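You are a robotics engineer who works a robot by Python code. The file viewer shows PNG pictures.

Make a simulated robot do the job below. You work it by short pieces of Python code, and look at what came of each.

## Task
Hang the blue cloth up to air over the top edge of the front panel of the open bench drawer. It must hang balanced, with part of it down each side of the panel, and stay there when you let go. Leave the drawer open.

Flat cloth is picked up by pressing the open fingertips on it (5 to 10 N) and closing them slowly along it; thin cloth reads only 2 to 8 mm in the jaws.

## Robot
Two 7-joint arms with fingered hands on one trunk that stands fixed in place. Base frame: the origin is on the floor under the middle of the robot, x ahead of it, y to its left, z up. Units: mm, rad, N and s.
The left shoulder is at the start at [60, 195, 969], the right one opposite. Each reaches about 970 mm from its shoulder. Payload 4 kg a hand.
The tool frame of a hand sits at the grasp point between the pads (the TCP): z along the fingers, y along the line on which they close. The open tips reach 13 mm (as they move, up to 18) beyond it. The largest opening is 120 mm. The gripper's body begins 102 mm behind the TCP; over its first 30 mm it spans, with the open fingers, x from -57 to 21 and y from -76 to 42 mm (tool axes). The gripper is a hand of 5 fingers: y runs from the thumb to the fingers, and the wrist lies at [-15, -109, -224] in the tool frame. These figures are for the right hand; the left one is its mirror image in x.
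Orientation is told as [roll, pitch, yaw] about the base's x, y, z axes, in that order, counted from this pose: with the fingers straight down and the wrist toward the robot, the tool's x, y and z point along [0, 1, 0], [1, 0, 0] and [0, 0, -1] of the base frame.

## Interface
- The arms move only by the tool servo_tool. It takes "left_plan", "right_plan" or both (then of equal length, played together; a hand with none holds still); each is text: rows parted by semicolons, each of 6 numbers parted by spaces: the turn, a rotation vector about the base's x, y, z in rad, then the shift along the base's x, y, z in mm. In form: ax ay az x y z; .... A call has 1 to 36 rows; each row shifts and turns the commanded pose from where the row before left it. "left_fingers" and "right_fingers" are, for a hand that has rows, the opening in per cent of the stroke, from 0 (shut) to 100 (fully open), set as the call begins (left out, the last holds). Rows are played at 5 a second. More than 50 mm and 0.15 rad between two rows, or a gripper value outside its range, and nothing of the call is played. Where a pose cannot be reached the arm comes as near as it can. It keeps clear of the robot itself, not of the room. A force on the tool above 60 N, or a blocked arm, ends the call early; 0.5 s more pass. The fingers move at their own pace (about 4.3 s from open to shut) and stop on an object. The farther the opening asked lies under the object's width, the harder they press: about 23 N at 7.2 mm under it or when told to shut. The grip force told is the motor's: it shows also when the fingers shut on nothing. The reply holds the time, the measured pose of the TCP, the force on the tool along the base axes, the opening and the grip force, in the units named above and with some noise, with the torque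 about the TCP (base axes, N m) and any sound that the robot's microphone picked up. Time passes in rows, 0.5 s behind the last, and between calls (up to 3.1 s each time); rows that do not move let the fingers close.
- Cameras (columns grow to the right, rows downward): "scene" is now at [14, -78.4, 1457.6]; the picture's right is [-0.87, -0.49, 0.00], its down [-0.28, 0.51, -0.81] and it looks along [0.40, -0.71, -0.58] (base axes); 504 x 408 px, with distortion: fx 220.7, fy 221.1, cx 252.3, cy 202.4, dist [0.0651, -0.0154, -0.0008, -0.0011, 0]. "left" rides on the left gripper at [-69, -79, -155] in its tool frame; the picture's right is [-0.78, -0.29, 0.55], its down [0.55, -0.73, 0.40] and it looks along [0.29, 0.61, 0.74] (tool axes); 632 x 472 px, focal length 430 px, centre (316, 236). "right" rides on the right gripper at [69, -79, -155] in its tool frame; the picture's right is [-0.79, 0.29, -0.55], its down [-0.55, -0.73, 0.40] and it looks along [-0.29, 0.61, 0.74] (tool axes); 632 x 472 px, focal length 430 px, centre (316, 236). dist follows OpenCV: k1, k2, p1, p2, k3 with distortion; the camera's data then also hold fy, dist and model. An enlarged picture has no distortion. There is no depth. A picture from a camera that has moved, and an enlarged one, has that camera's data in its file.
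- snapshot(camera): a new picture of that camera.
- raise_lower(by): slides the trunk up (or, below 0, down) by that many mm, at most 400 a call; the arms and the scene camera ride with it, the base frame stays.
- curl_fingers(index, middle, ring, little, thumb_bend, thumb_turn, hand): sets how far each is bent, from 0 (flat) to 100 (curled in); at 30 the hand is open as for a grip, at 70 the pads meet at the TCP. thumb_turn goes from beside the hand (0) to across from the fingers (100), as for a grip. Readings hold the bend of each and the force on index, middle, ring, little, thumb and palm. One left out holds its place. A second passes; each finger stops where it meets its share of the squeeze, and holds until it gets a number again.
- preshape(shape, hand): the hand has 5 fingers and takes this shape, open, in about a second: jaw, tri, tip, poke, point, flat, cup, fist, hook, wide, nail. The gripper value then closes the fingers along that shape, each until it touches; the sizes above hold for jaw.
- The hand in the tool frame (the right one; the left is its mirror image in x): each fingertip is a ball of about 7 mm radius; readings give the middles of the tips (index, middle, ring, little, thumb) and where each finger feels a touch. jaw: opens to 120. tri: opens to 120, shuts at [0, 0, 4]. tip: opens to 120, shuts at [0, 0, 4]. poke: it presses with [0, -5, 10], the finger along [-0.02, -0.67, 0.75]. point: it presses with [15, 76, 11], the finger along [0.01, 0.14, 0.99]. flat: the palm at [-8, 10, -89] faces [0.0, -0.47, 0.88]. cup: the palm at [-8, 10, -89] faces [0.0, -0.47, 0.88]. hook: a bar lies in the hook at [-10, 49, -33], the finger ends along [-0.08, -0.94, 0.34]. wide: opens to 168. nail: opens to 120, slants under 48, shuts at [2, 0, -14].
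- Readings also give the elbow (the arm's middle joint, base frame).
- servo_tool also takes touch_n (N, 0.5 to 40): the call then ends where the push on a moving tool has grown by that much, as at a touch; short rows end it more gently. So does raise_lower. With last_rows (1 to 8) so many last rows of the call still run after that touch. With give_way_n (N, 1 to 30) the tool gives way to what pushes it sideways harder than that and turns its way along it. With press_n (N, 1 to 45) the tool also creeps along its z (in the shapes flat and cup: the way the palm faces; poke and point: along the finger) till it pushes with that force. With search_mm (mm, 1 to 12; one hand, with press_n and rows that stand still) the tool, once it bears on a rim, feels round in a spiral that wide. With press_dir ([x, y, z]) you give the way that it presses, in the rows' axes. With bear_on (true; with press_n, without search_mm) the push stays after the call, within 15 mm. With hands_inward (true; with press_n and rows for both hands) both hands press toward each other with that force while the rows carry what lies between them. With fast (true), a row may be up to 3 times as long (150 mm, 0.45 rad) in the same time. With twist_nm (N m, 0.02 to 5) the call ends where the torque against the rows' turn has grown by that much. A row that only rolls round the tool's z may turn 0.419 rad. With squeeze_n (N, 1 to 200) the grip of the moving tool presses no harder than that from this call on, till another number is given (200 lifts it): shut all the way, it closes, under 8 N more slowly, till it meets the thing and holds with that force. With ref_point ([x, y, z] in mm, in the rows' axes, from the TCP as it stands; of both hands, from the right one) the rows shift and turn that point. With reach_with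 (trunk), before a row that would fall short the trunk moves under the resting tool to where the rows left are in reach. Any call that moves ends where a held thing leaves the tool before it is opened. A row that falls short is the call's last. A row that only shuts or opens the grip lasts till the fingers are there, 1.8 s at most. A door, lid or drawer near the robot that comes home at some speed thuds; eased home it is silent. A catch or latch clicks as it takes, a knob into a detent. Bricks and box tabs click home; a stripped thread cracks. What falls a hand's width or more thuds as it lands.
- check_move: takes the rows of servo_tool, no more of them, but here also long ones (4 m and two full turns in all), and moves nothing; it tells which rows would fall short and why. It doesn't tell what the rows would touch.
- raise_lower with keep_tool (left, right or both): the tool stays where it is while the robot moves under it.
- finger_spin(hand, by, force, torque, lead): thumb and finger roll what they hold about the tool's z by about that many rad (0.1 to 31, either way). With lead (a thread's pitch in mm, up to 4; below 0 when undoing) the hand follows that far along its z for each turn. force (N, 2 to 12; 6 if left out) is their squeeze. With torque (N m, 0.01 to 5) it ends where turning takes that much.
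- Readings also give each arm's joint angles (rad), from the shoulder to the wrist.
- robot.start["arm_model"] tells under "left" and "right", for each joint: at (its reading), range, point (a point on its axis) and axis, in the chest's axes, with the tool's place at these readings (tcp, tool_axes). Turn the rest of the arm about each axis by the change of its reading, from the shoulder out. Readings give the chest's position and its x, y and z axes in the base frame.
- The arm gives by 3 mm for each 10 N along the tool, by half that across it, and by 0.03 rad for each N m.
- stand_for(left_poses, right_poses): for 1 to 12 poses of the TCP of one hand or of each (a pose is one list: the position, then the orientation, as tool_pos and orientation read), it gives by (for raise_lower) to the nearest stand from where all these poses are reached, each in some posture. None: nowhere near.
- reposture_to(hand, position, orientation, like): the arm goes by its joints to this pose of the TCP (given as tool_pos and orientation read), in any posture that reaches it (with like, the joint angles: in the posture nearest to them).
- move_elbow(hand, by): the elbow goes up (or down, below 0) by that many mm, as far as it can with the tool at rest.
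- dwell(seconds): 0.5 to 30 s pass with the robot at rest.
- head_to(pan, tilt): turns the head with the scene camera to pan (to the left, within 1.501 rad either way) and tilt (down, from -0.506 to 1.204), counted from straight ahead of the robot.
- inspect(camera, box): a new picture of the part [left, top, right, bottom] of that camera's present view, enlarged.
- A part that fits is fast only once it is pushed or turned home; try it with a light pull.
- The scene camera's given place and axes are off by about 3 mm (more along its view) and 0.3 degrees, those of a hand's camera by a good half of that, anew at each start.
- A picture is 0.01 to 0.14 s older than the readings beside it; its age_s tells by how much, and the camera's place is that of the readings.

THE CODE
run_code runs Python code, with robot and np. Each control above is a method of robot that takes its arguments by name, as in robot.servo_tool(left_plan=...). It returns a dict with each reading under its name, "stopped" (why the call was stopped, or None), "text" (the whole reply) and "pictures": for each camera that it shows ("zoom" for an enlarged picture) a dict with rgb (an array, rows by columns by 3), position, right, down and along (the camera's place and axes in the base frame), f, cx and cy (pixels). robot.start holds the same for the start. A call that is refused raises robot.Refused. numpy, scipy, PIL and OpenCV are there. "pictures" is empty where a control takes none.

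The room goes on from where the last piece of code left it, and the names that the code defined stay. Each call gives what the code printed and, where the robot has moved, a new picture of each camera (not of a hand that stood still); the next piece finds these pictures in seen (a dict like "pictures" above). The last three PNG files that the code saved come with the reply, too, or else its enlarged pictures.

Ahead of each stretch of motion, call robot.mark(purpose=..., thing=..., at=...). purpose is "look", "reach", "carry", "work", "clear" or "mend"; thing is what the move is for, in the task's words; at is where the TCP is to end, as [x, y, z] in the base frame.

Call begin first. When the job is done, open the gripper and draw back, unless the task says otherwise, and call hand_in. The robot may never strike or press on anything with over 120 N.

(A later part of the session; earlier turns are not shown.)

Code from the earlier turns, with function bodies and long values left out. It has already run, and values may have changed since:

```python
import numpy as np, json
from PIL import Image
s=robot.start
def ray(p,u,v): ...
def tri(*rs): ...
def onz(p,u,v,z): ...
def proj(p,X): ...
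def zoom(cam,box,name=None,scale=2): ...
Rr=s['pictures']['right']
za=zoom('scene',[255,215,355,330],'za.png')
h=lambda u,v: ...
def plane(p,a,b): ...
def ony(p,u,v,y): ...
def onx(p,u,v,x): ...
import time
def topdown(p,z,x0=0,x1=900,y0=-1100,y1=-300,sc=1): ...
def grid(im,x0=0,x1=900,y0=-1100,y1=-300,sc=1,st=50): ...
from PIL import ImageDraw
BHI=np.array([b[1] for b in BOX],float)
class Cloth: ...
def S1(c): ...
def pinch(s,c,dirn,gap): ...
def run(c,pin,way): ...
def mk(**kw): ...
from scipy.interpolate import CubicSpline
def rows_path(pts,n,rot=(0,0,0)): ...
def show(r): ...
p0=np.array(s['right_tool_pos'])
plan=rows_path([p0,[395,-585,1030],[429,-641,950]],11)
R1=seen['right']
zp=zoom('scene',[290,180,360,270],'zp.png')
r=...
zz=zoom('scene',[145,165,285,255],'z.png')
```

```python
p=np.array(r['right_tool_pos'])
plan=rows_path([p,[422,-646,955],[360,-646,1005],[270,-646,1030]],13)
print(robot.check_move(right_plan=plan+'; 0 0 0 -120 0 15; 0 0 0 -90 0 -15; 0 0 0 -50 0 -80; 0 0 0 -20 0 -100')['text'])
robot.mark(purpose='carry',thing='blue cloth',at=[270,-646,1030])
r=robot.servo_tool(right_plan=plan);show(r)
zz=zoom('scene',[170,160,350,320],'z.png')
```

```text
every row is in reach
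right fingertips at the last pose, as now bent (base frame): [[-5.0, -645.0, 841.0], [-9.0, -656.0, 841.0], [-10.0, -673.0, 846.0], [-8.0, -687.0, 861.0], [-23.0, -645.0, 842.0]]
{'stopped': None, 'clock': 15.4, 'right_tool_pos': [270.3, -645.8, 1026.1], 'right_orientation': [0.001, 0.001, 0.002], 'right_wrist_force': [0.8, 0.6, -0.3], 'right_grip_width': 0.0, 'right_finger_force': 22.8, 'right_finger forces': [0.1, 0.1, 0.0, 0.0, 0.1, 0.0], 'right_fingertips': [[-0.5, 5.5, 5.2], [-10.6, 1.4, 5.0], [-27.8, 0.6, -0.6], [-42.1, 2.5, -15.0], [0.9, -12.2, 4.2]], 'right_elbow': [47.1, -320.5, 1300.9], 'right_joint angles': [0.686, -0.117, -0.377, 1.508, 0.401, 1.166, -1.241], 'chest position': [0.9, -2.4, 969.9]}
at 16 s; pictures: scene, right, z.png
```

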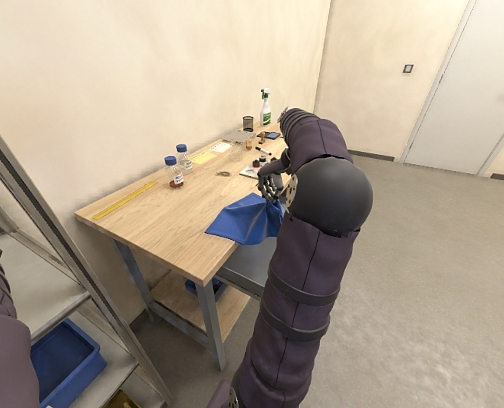

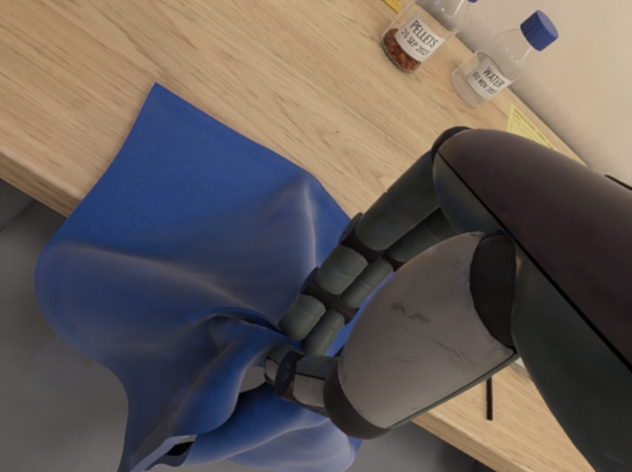

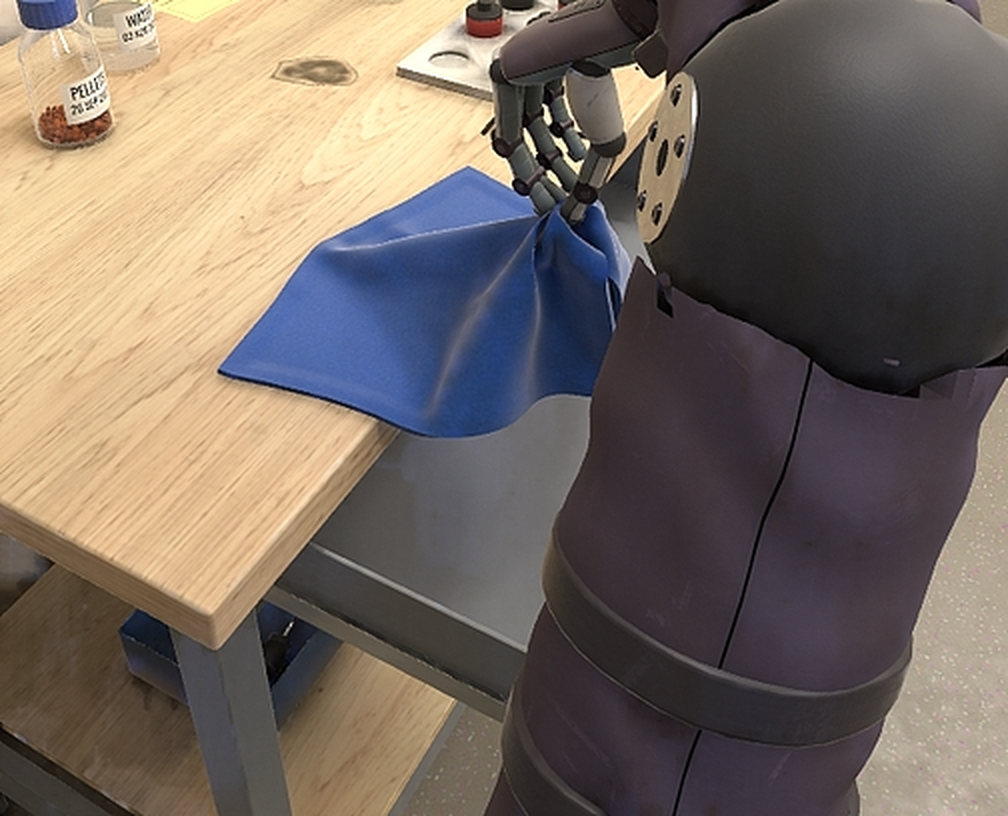

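```python
p=np.array(r['right_tool_pos'])
plan=rows_path([p,[190,-646,1040],[105,-646,1042]],11)
robot.mark(purpose='carry',thing='blue cloth',at=[105,-646,1042])
r=robot.servo_tool(right_plan=plan);show(r)
zz=zoom('scene',[230,160,390,320],'z.png')
```

```text
{'stopped': None, 'clock': 18.4, 'right_tool_pos': [102.8, -644.0, 1043.4], 'right_orientation': [0.001, 0.001, 0.001], 'right_wrist_force': [-0.7, 1.0, -0.5], 'right_grip_width': 0.0, 'right_finger_force': 22.5, 'right_finger forces': [0.1, 0.0, 0.1, 0.0, 0.1, 0.0], 'right_fingertips': [[-0.5, 5.5, 5.2], [-10.6, 1.4, 5.0], [-27.8, 0.6, -0.6], [-42.1, 2.5, -15.0], [0.9, -12.2, 4.2]], 'right_elbow': [12.7, -300.2, 1304.2], 'right_joint angles': [0.754, -0.211, -0.672, 1.484, 0.471, 1.424, -1.534], 'chest position': [0.8, -0.9, 970.5]}
at 19 s; pictures: scene, right, z.png
```

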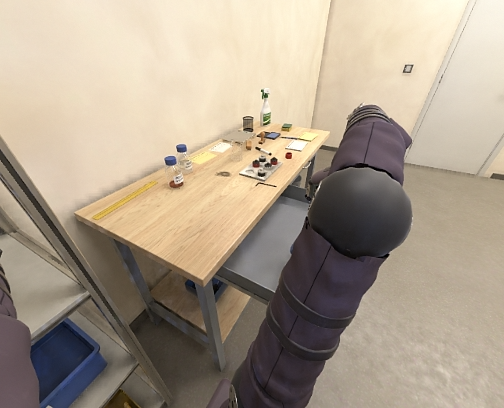

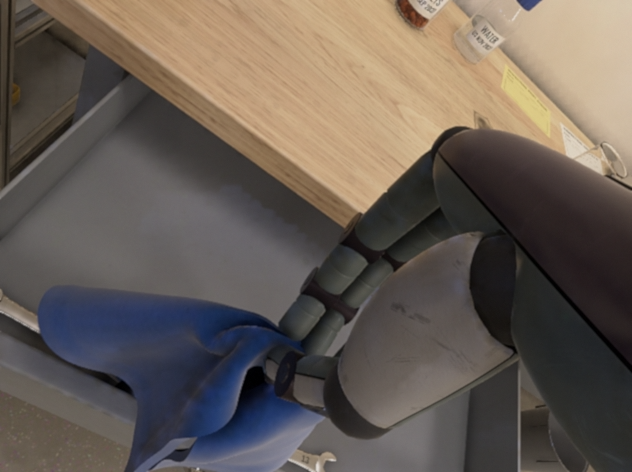

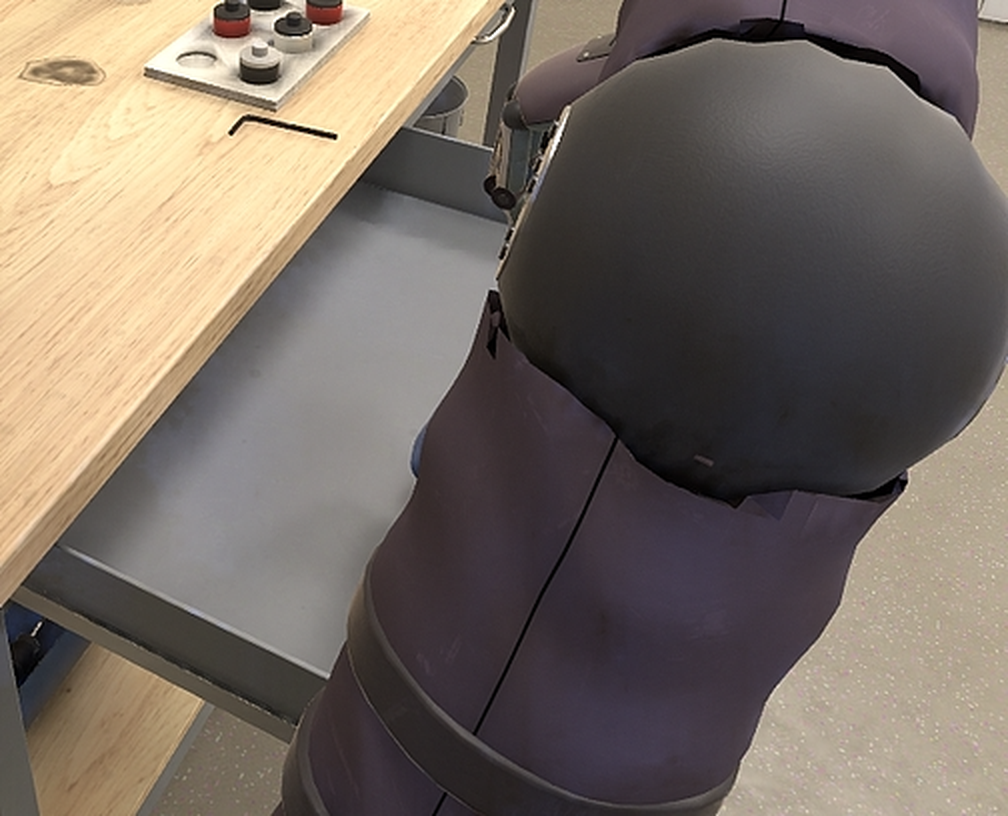

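```python
R2=seen['right']
robot.mark(purpose='look',thing='blue cloth at the front panel of the drawer',at=[103,-644,1043])
r=robot.move_elbow(hand='right',by=-85);show(r)
zz=zoom('scene',[260,180,380,330],'z.png')
zr=zoom('right',[0,230,340,472],'zr.png')
```

```text
{'stopped': None, 'clock': 22.5, 'right_tool_pos': [102.5, -644.0, 1043.4], 'right_orientation': [0.001, 0.001, 0.001], 'right_wrist_force': [0.4, 0.8, -0.7], 'right_grip_width': 0.0, 'right_finger_force': 22.9, 'right_finger forces': [0.0, 0.0, 0.0, 0.0, 0.0, 0.0], 'right_fingertips': [[-0.5, 5.5, 5.2], [-11.1, 0.4, 5.9], [-27.8, 0.6, -0.6], [-42.1, 2.5, -15.0], [0.9, -12.2, 4.2]], 'right_elbow': [-154.4, -332.3, 1215.7], 'right_joint angles': [-0.08, -0.744, -0.803, 1.635, -0.295, 1.333, -0.923], 'chest position': [0.5, -0.9, 970.7]}
at 24 s; pictures: scene, z.png, zr.png
```

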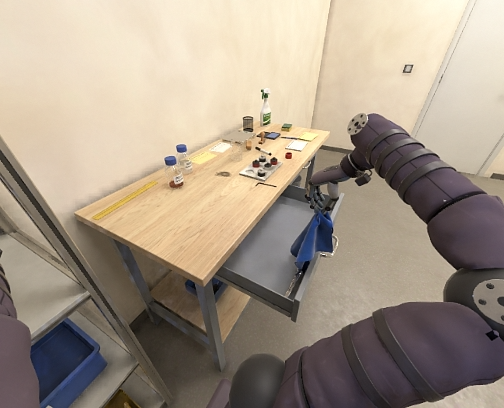

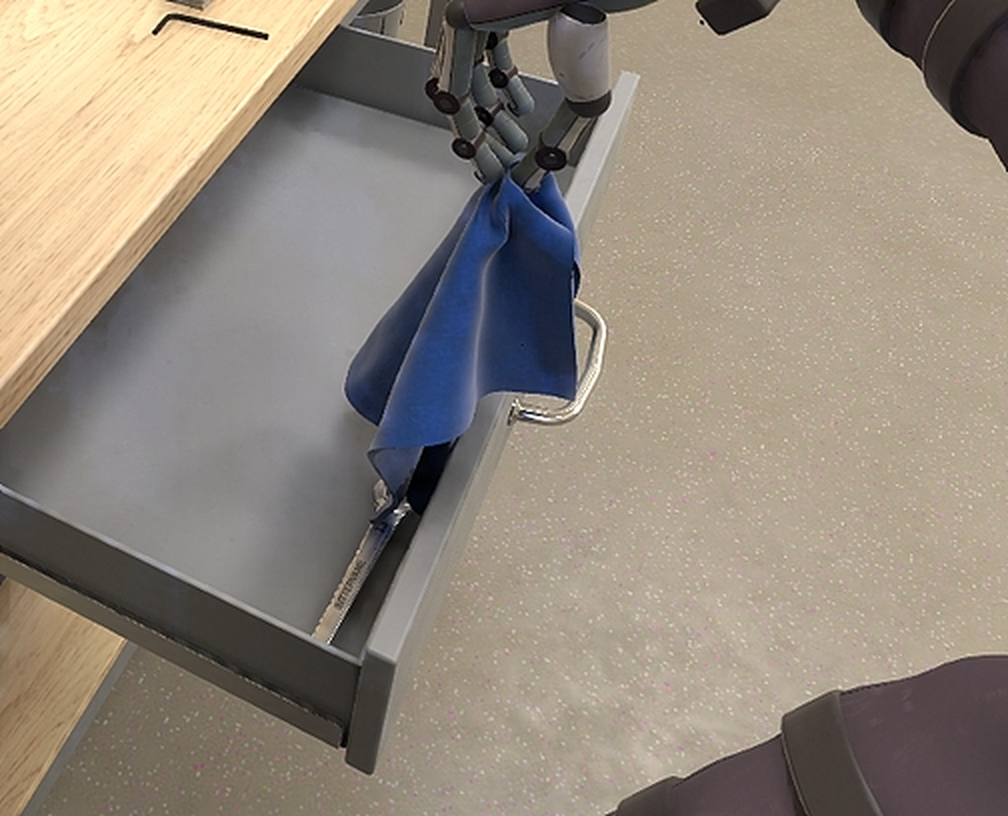

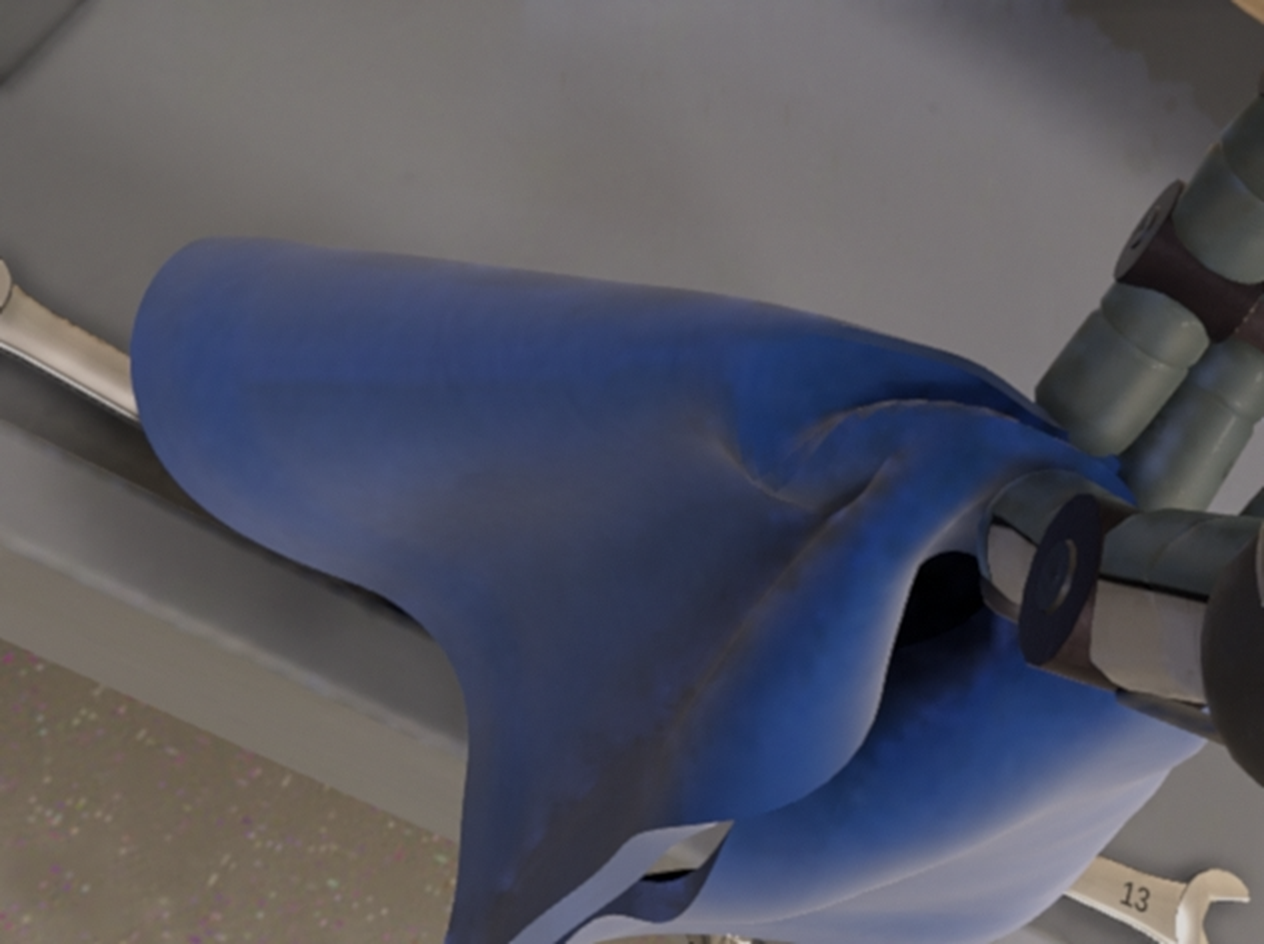

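```python
def line2(p1,a1,b1,p2,a2,b2,ys=(-550,-650)):
    n1,c1=plane(p1,h(*a1),h(*b1));n2,c2=plane(p2,h(*a2),h(*b2))
    return [np.linalg.solve(np.array([n1[[0,2]],n2[[0,2]]]),np.array([c1-n1[1]*y,c2-n2[1]*y])) for y in ys]
print('outer top',line2(zz,(397,660),(640,76),zr,(0,537),(465,760)))
print([onz(zr,*h(*q),863) for q in [(0,410),(200,508),(0,537),(465,760)]])
print([onz(zz,*h(*q),863) for q in [(367,646),(397,660),(621,72),(640,76)]])
print('lobe',tri(ray(zz,*h(410,448)),ray(zr,*h(135,390))))
print('notch',tri(ray(zz,*h(490,393)),ray(zr,*h(450,660))))
print('corner',tri(ray(zz,*h(574,400)),ray(zr,*h(440,1000))))
print('wrench',tri(ray(za,*h(573,162)),ray(zr,*h(1133,897))))
zq=zoom('scene',[285,200,345,280],'z.png')
```

```text
outer top [array([ 66.126, 896.815]), array([ 67.744, 878.234])]
[array([  88.309, -526.884,  863.   ]), array([  88.281, -562.557,  863.   ]), array([  71.071, -539.717,  863.   ]), array([  70.181, -625.249,  863.   ])]
[array([  85.859, -454.677,  863.   ]), array([  69.502, -454.886,  863.   ]), array([   84.559, -1087.385,   863.   ]), array([   68.517, -1088.928,   863.   ])]
lobe (array([  95.384, -546.999,  912.312]), [5.923395019596434, 5.923395019596432])
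notch (array([  73.874, -607.717,  915.307]), [0.39549138522494504, 0.3954913852249408])
corner (array([  31.897, -632.404,  909.268]), [2.2683911469337055, 2.268391146933711])
wrench (array([ 120.621, -816.533,  775.671]), [0.1960291118280219, 0.19602911182808205])
at 24 s; pictures: z.png
```

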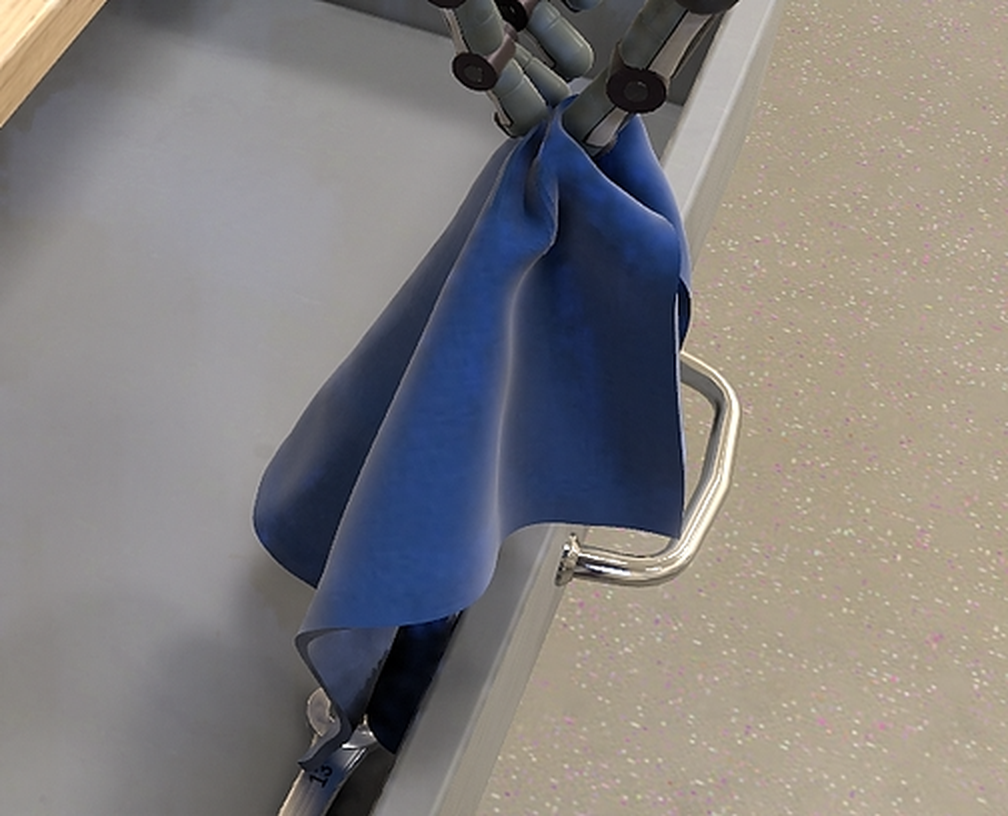

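```python
import copy
def drawcam(c,p,sc=.7):
    im=Image.fromarray((p['rgb']*.5+120).astype('u1'));dr=ImageDraw.Draw(im)
    P=c.X[c.T];nn=np.cross(P[:,1]-P[:,0],P[:,2]-P[:,0]);nn/=np.linalg.norm(nn,axis=1)[:,None]
    V=P.mean(1)-p['position'];D=np.linalg.norm(V,axis=1)
    for k in np.argsort(-D):
        a=nn[k]@V[k]/D[k];b=.4+.6*abs(a);col=(70,200,120) if a>0 else (255,160,70)
        dr.polygon([tuple(x) for x in proj(p,P[k]).T],fill=tuple(int(x*b) for x in col))
    return np.array(im)[40:340,130:380]
BHI[2,2]=770;BHI[1,2]=863;BHI[0,2]=905
base={};t=time.time();fr=[]
for name,kw in dict(a=dict(N=17,Lb=18,shear=.05),b=dict(N=17,Lb=24,shear=.05),c=dict(N=17,Lb=20,shear=.3),d=dict(N=17,Lb=28,shear=.02)).items():
    c=mk(**kw);c.pinch((436,-645),(1,0),79);c.P=c.P;c.off=c.off*[1,1,.6]
    for P in [(422,-645,945),(360,-645,995),(270,-645,1018),(103,-645,1033)]: c.go(P,v=110)
    c.wait(1);base[name]=c;fr.append(drawcam(c,zz));print(time.time()-t)
Image.fromarray(np.hstack(fr+[zz['rgb'][40:340,130:380]])).save('sim.png')
```

```text
5.16609263420105
10.250215291976929
15.21267294883728
20.3311505317688
at 24 s; pictures: sim.png
```

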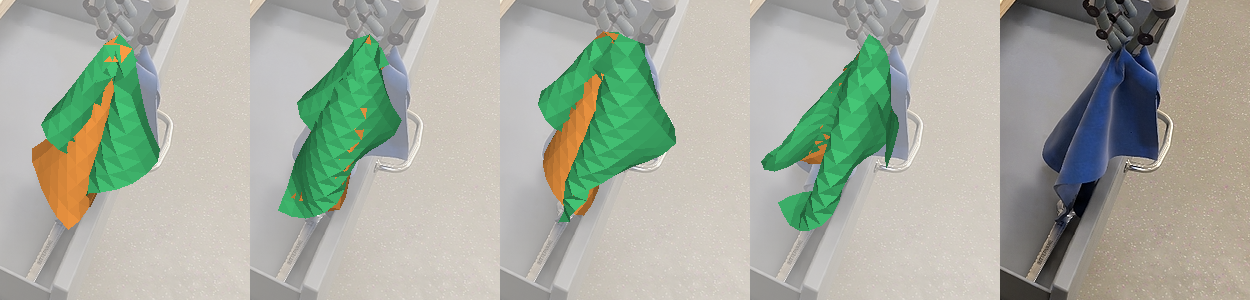

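```python
W={'A':[(50,-645,1020),(30,-645,960),(10,-645,865)],
   'B':[(25,-645,1020),(5,-645,960),(-5,-645,860)],
   'C':[(65,-645,1015),(55,-645,950),(25,-645,870)]}
t=time.time();rows=[]
for wn,way in W.items():
    fr=[]
    for name in base:
        c=copy.deepcopy(base[name])
        for P in way:c.go(P,v=110)
        c.wait(.2);a=c.stat()[:17];f0=drawcam(c,zz)[60:,40:];c.rel();print(wn,name,a,'->',c.stat());fr+=[f0,drawcam(c,zz)[60:,40:]]
    rows.append(np.hstack(fr))
Image.fromarray(np.vstack(rows)).save('sim.png');print(time.time()-t)
```

```text
A a out 0.49 in 0.44  -> out 0.55 in 0.37 zmin_out 677 zmin_in 773 zmax 876 yspan 147
A b out 0.43 in 0.53  -> out 0.45 in 0.49 zmin_out 710 zmin_in 773 zmax 874 yspan 183
A c out 0.39 in 0.54  -> out 0.43 in 0.49 zmin_out 705 zmin_in 773 zmax 875 yspan 133
A d out 0.40 in 0.55  -> out 0.45 in 0.50 zmin_out 708 zmin_in 773 zmax 876 yspan 173
B a out 0.54 in 0.39  -> out 0.57 in 0.35 zmin_out 671 zmin_in 773 zmax 877 yspan 150
B b out 0.49 in 0.45  -> out 0.50 in 0.43 zmin_out 688 zmin_in 773 zmax 876 yspan 163
B c out 0.54 in 0.40  -> out 0.56 in 0.38 zmin_out 685 zmin_in 686 zmax 873 yspan 128
B d out 0.46 in 0.49  -> out 0.49 in 0.44 zmin_out 686 zmin_in 773 zmax 873 yspan 179
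C a out 0.31 in 0.62  -> out 0.30 in 0.62 zmin_out 715 zmin_in 773 zmax 872 yspan 154
C b out 0.31 in 0.63  -> out 0.34 in 0.60 zmin_out 723 zmin_in 773 zmax 875 yspan 164
C c out 0.32 in 0.62  -> out 0.33 in 0.61 zmin_out 707 zmin_in 773 zmax 881 yspan 141
C d out 0.37 in 0.57  -> out 0.39 in 0.55 zmin_out 726 zmin_in 773 zmax 875 yspan 178
39.12627720832825
at 24 s; pictures: sim.png
```

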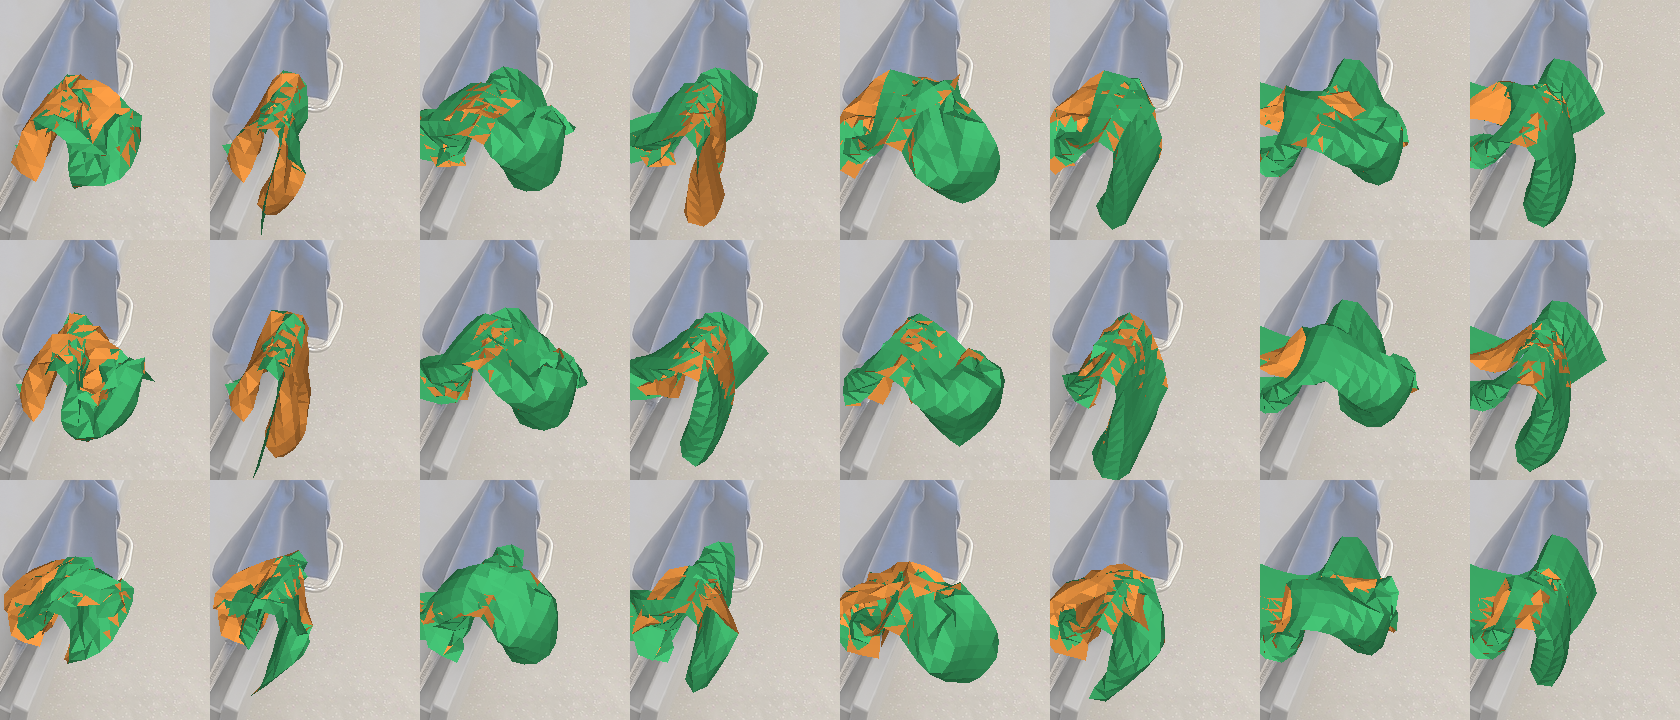

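```python
p=np.array(r['right_tool_pos'])
plan=rows_path([p,[56,-644,1028],[32,-644,980]],10)
print(robot.check_move(right_plan=plan+'; 0 0 0 -25 0 -105')['text'])
robot.mark(purpose='carry',thing='blue cloth over the top edge of the front panel',at=[32,-644,980])
r=robot.servo_tool(right_plan=plan);show(r)
zz=zoom('scene',[275,205,365,305],'z.png')
zr=zoom('right',[0,130,450,472],'zr.png')
```

```text
every row is in reach
right fingertips at the last pose, as now bent (base frame): [[14.0, -645.0, 869.0], [10.0, -656.0, 869.0], [9.0, -673.0, 874.0], [11.0, -687.0, 889.0], [-4.0, -645.0, 870.0]]
{'stopped': None, 'clock': 26.7, 'right_tool_pos': [33.0, -644.7, 978.8], 'right_orientation': [0.001, 0.001, 0.001], 'right_wrist_force': [-0.3, 0.1, -0.1], 'right_grip_width': 0.0, 'right_finger_force': 22.7, 'right_finger forces': [0.1, 0.1, 0.1, 0.0, 0.0, 0.1], 'right_fingertips': [[-0.5, 5.5, 5.2], [-10.7, 1.2, 6.0], [-27.8, 0.6, -0.6], [-42.1, 2.5, -15.0], [0.9, -12.2, 4.2]], 'right_elbow': [-191.8, -317.5, 1185.6], 'right_joint angles': [-0.035, -0.873, -0.906, 1.728, -0.353, 1.311, -1.052], 'chest position': [0.3, -0.9, 970.7]}
at 27 s; pictures: scene, right, z.png, zr.png
```

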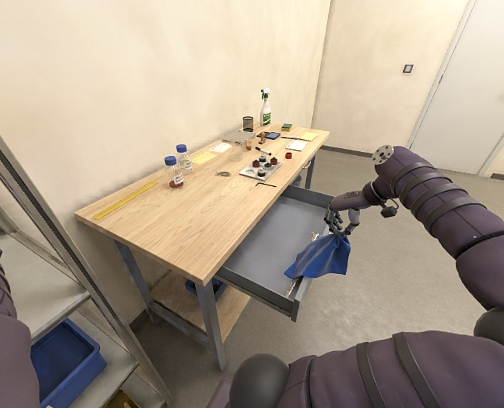

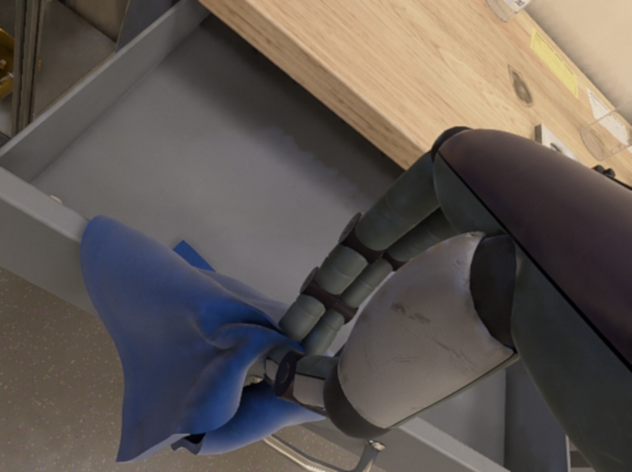

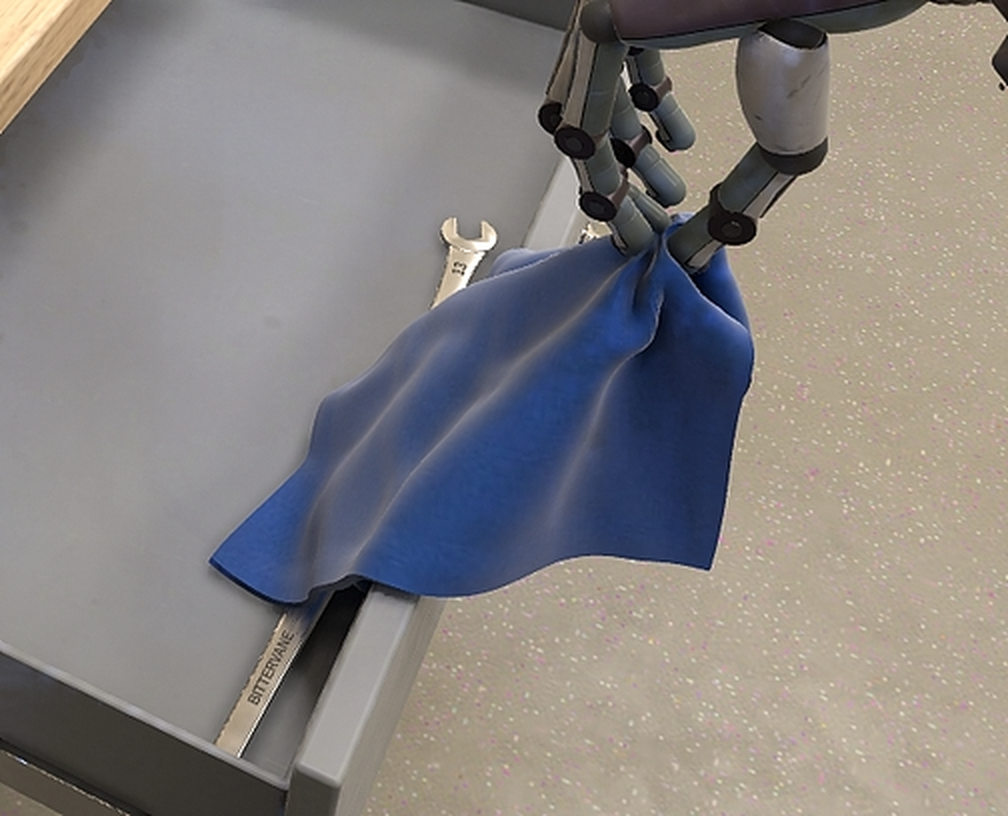

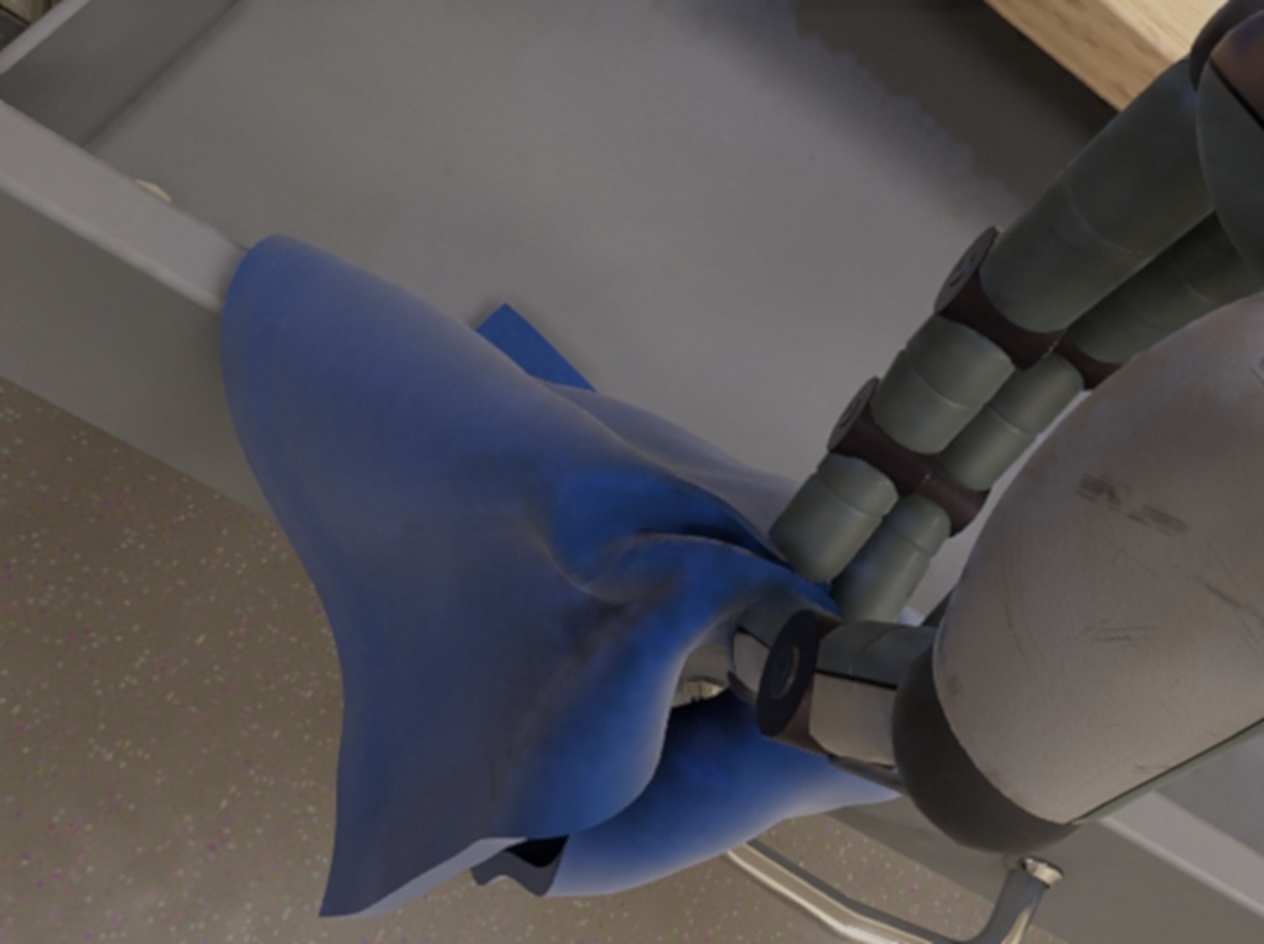

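```python
lead=tri(ray(zz,*h(711,569)),ray(zr,*h(321,916)));trail=tri(ray(zz,*h(210,560)),ray(zr,*h(506,304)))
print(lead,trail)
print('cross',onz(zz,*h(395,590),866),onz(zr,*h(230,285),866))
print('panel',[onz(zr,*h(*q),863) for q in [(0,100),(245,250),(0,183),(220,310)]],[onz(zz,*h(*q),863) for q in [(297,765),(340,785)]])
print('outer top',line2(zp,(400,816),(682,124),zr,(0,183),(220,310)))
print('far',onz(zz,*h(520,250),875),onz(zr,*h(897,795),870))
print('handle',tri(ray(zp,*h(548,493)),ray(zr,*h(1040,870))))
```

```text
(array([ -25.253, -625.762,  843.477]), [1.552697051301775, 1.5526970513017413]) (array([ 168.153, -595.113,  757.3  ]), [0.1014335851063058, 0.10143358510625718])
cross [  77.458 -536.762  866.   ] [  74.21  -537.758  866.   ]
panel [array([  85.291, -478.604,  863.   ]), array([  84.605, -534.95 ,  863.   ]), array([  69.287, -490.539,  863.   ]), array([  69.354, -539.107,  863.   ])] [array([  84.866, -452.784,  863.   ]), array([  69.232, -453.024,  863.   ])]
outer top [array([ 67.324, 867.84 ]), array([ 67.48 , 867.802])]
far [  84.516 -733.267  875.   ] [  45.383 -733.728  870.   ]
handle (array([  66.094, -826.146,  812.496]), [0.059360060874923126, 0.059360060874792425])
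at 27 s; pictures: none, as the robot has not moved
```

```python
p=np.array(r['right_tool_pos'])
plan=rows_path([p,[7,-644,925],[-1,-644,868]],11)
print(robot.check_move(right_plan=plan)['text'])
robot.mark(purpose='carry',thing='blue cloth over the top edge of the front panel',at=[-1,-644,868])
r=robot.servo_tool(right_plan=plan);show(r)
zz=zoom('scene',[275,220,365,315],'z.png')
zr=zoom('right',[0,100,480,472],'zr.png')
```

```text
every row is in reach
right fingertips at the last pose, as now bent (base frame): [[5.0, -644.0, 863.0], [1.0, -655.0, 863.0], [0.0, -672.0, 868.0], [2.0, -686.0, 883.0], [-13.0, -644.0, 864.0]]
{'stopped': None, 'clock': 29.5, 'right_tool_pos': [-0.3, -643.9, 867.6], 'right_orientation': [0.001, 0.001, 0.001], 'right_wrist_force': [0.3, 0.0, 0.2], 'right_grip_width': 0.0, 'right_finger_force': 22.7, 'right_finger forces': [0.0, 0.0, 0.0, 0.0, 0.0, 0.0], 'right_fingertips': [[0.8, 3.9, 4.2], [-10.7, 1.2, 6.0], [-27.8, 0.6, -0.6], [-42.1, 2.5, -15.0], [0.9, -12.2, 4.2]], 'right_elbow': [-225.4, -313.8, 1145.4], 'right_joint angles': [-0.066, -0.991, -1.114, 1.868, -0.471, 1.161, -1.162], 'chest position': [-0.5, -2.0, 969.9]}
at 30 s; pictures: scene, right, z.png, zr.png
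```

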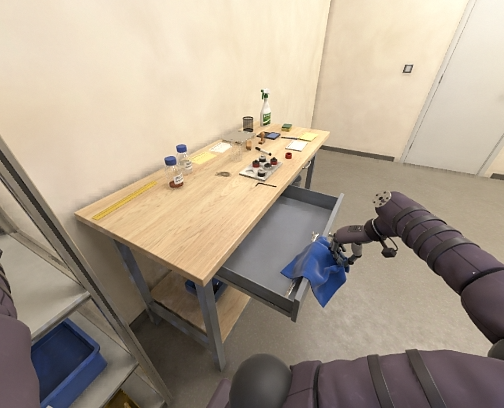

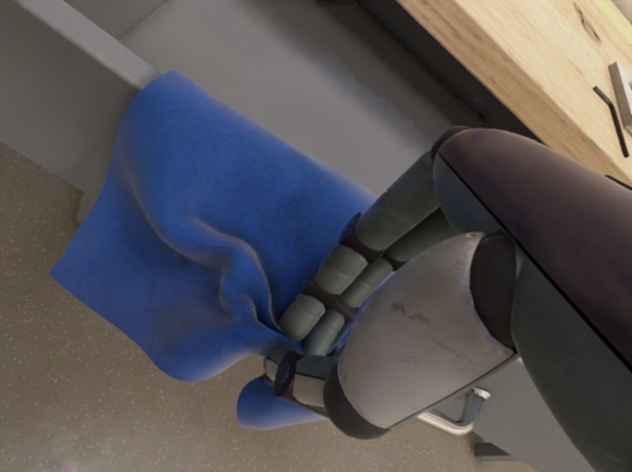

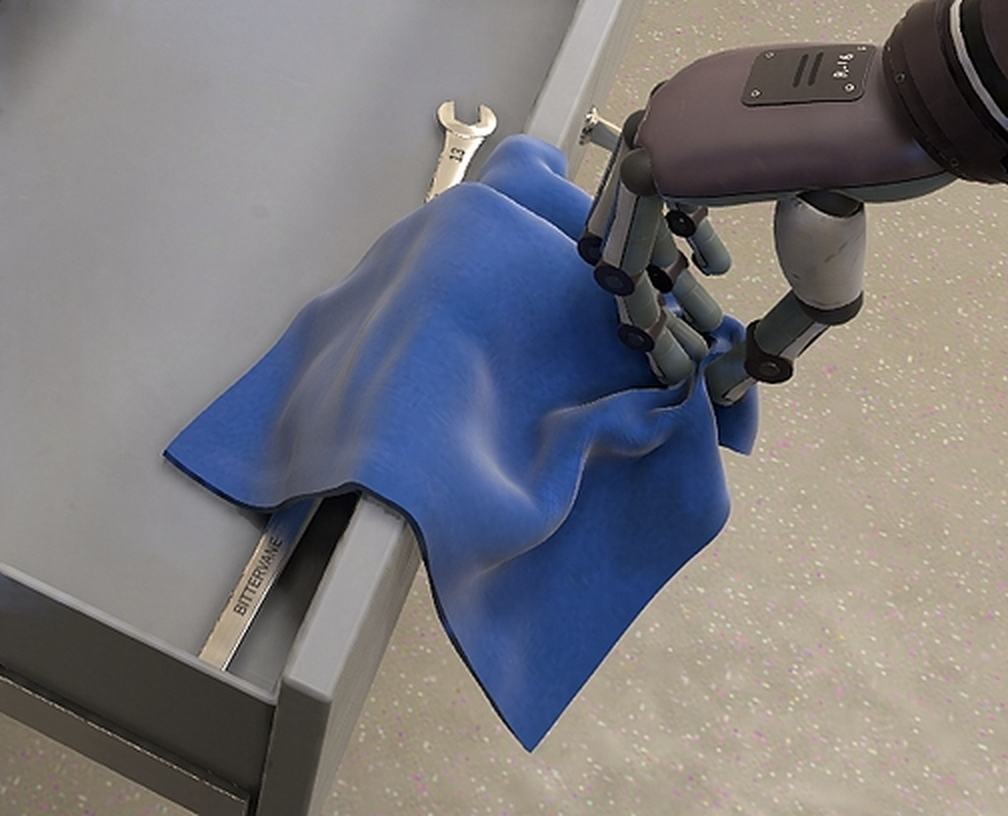

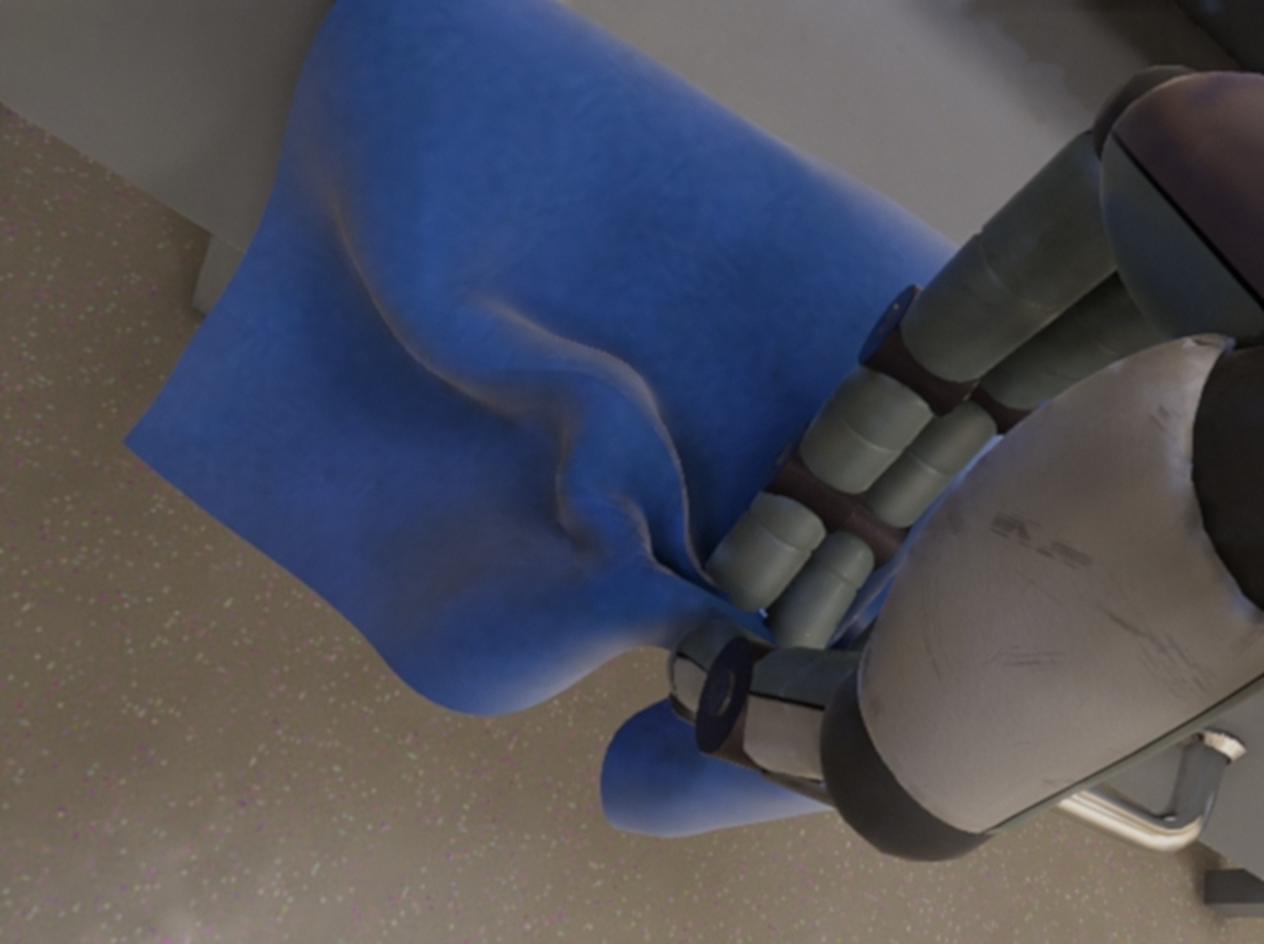

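```python
print(tri(ray(zz,*h(531,751)),ray(zr,*h(124,441))))
robot.mark(purpose='clear',thing='blue cloth',at=[-6,-644,862])
r=robot.servo_tool(right_plan='; '.join(['0 0 0 0 0 -2']*3+['0 0 0 0 0 0']*2+['0 0 0 -2 0 0']*3),right_fingers=45);show(r)
zz=zoom('scene',[275,220,365,315],'z.png')
```

```text
(array([   6.772, -536.644,  757.934]), [0.6002792518603037, 0.600279251860241])
{'stopped': None, 'clock': 31.5, 'right_tool_pos': [-6.8, -643.2, 862.3], 'right_orientation': [0.001, 0.001, 0.001], 'right_wrist_force': [0.7, 0.2, 0.0], 'right_grip_width': 53.5, 'right_finger_force': 0.2, 'right_finger forces': [0.0, 0.0, 0.0, 0.1, 0.0, 0.0], 'right_fingertips': [[6.2, 34.1, 5.3], [-10.4, 34.2, 5.1], [-28.0, 35.4, 0.2], [-43.2, 37.8, -14.7], [-0.4, -35.3, 4.2]], 'right_elbow': [-221.8, -311.9, 1141.6], 'right_joint angles': [-0.065, -1.002, -1.126, 1.866, -0.478, 1.161, -1.175], 'chest position': [-0.5, -2.0, 969.9]}
at 32 s; pictures: scene, right, z.png
```

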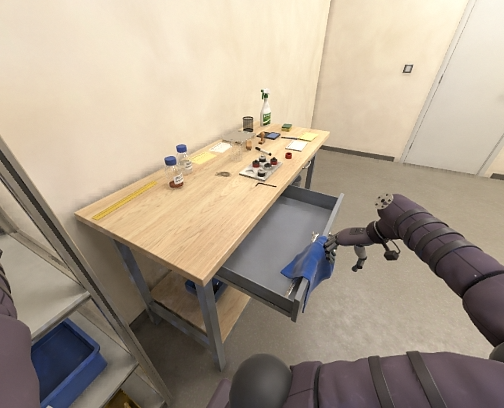

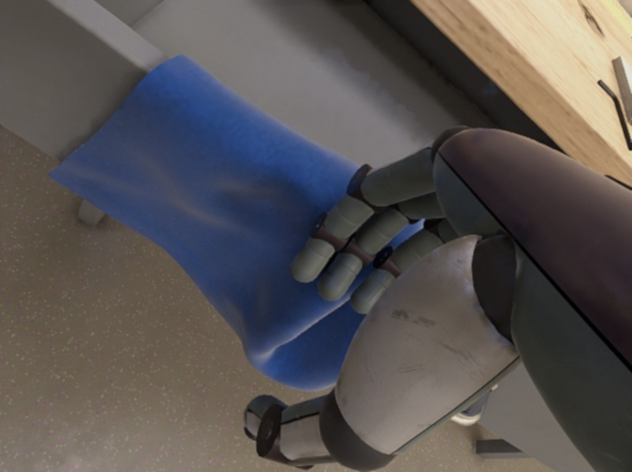

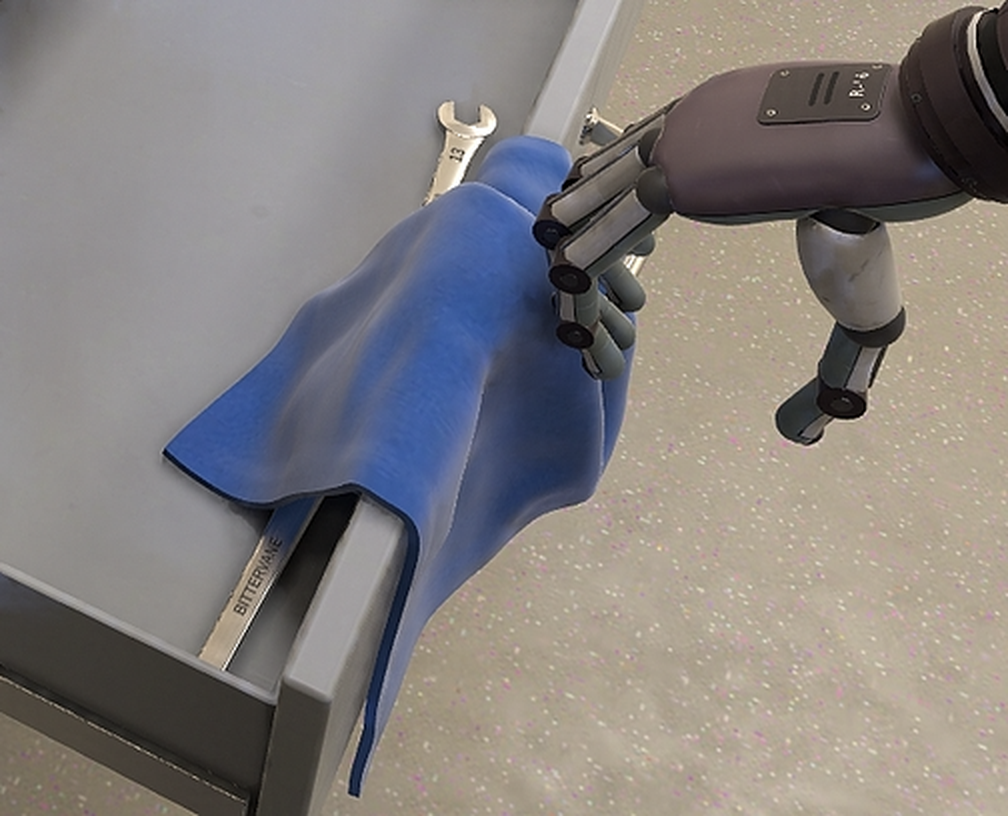

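```python
p=np.array(r['right_tool_pos'])
plan=rows_path([p,[-45,-660,920],[-75,-705,1010]],10)
print(robot.check_move(right_plan=plan)['text'])
robot.mark(purpose='clear',thing='blue cloth',at=[-75,-705,1010])
zprev=zz
r=robot.servo_tool(right_plan=plan,right_fingers=100);show(r)
zz=zoom('scene',[275,220,365,315],'z.png')
zr=zoom('right',[0,100,400,400],'zr.png')
```

```text
every row is in reach
right fingertips at the last pose, as now bent (base frame): [[-41.0, -700.0, 1005.0], [-41.0, -717.0, 1005.0], [-40.0, -734.0, 1010.0], [-38.0, -749.0, 1025.0], [-110.0, -707.0, 1006.0]]
{'stopped': None, 'clock': 34.5, 'right_tool_pos': [-73.7, -706.5, 1011.1], 'right_orientation': [0.001, 0.001, 0.001], 'right_wrist_force': [-0.5, 0.0, 0.3], 'right_grip_width': 110.9, 'right_finger_force': 0.1, 'right_finger forces': [0.1, 0.1, 0.0, 0.0, 0.0, 0.0], 'right_fingertips': [[5.8, 66.7, 4.4], [-10.8, 67.3, 3.9], [-28.6, 68.2, -0.1], [-42.6, 66.7, -17.5], [0.0, -66.8, 1.3]], 'right_elbow': [-186.5, -360.2, 1162.2], 'right_joint angles': [-0.236, -0.888, -1.049, 1.246, -0.438, 1.639, -1.211], 'chest position': [-0.5, -2.2, 969.9]}
at 37 s; pictures: scene, right, z.png, zr.png
```

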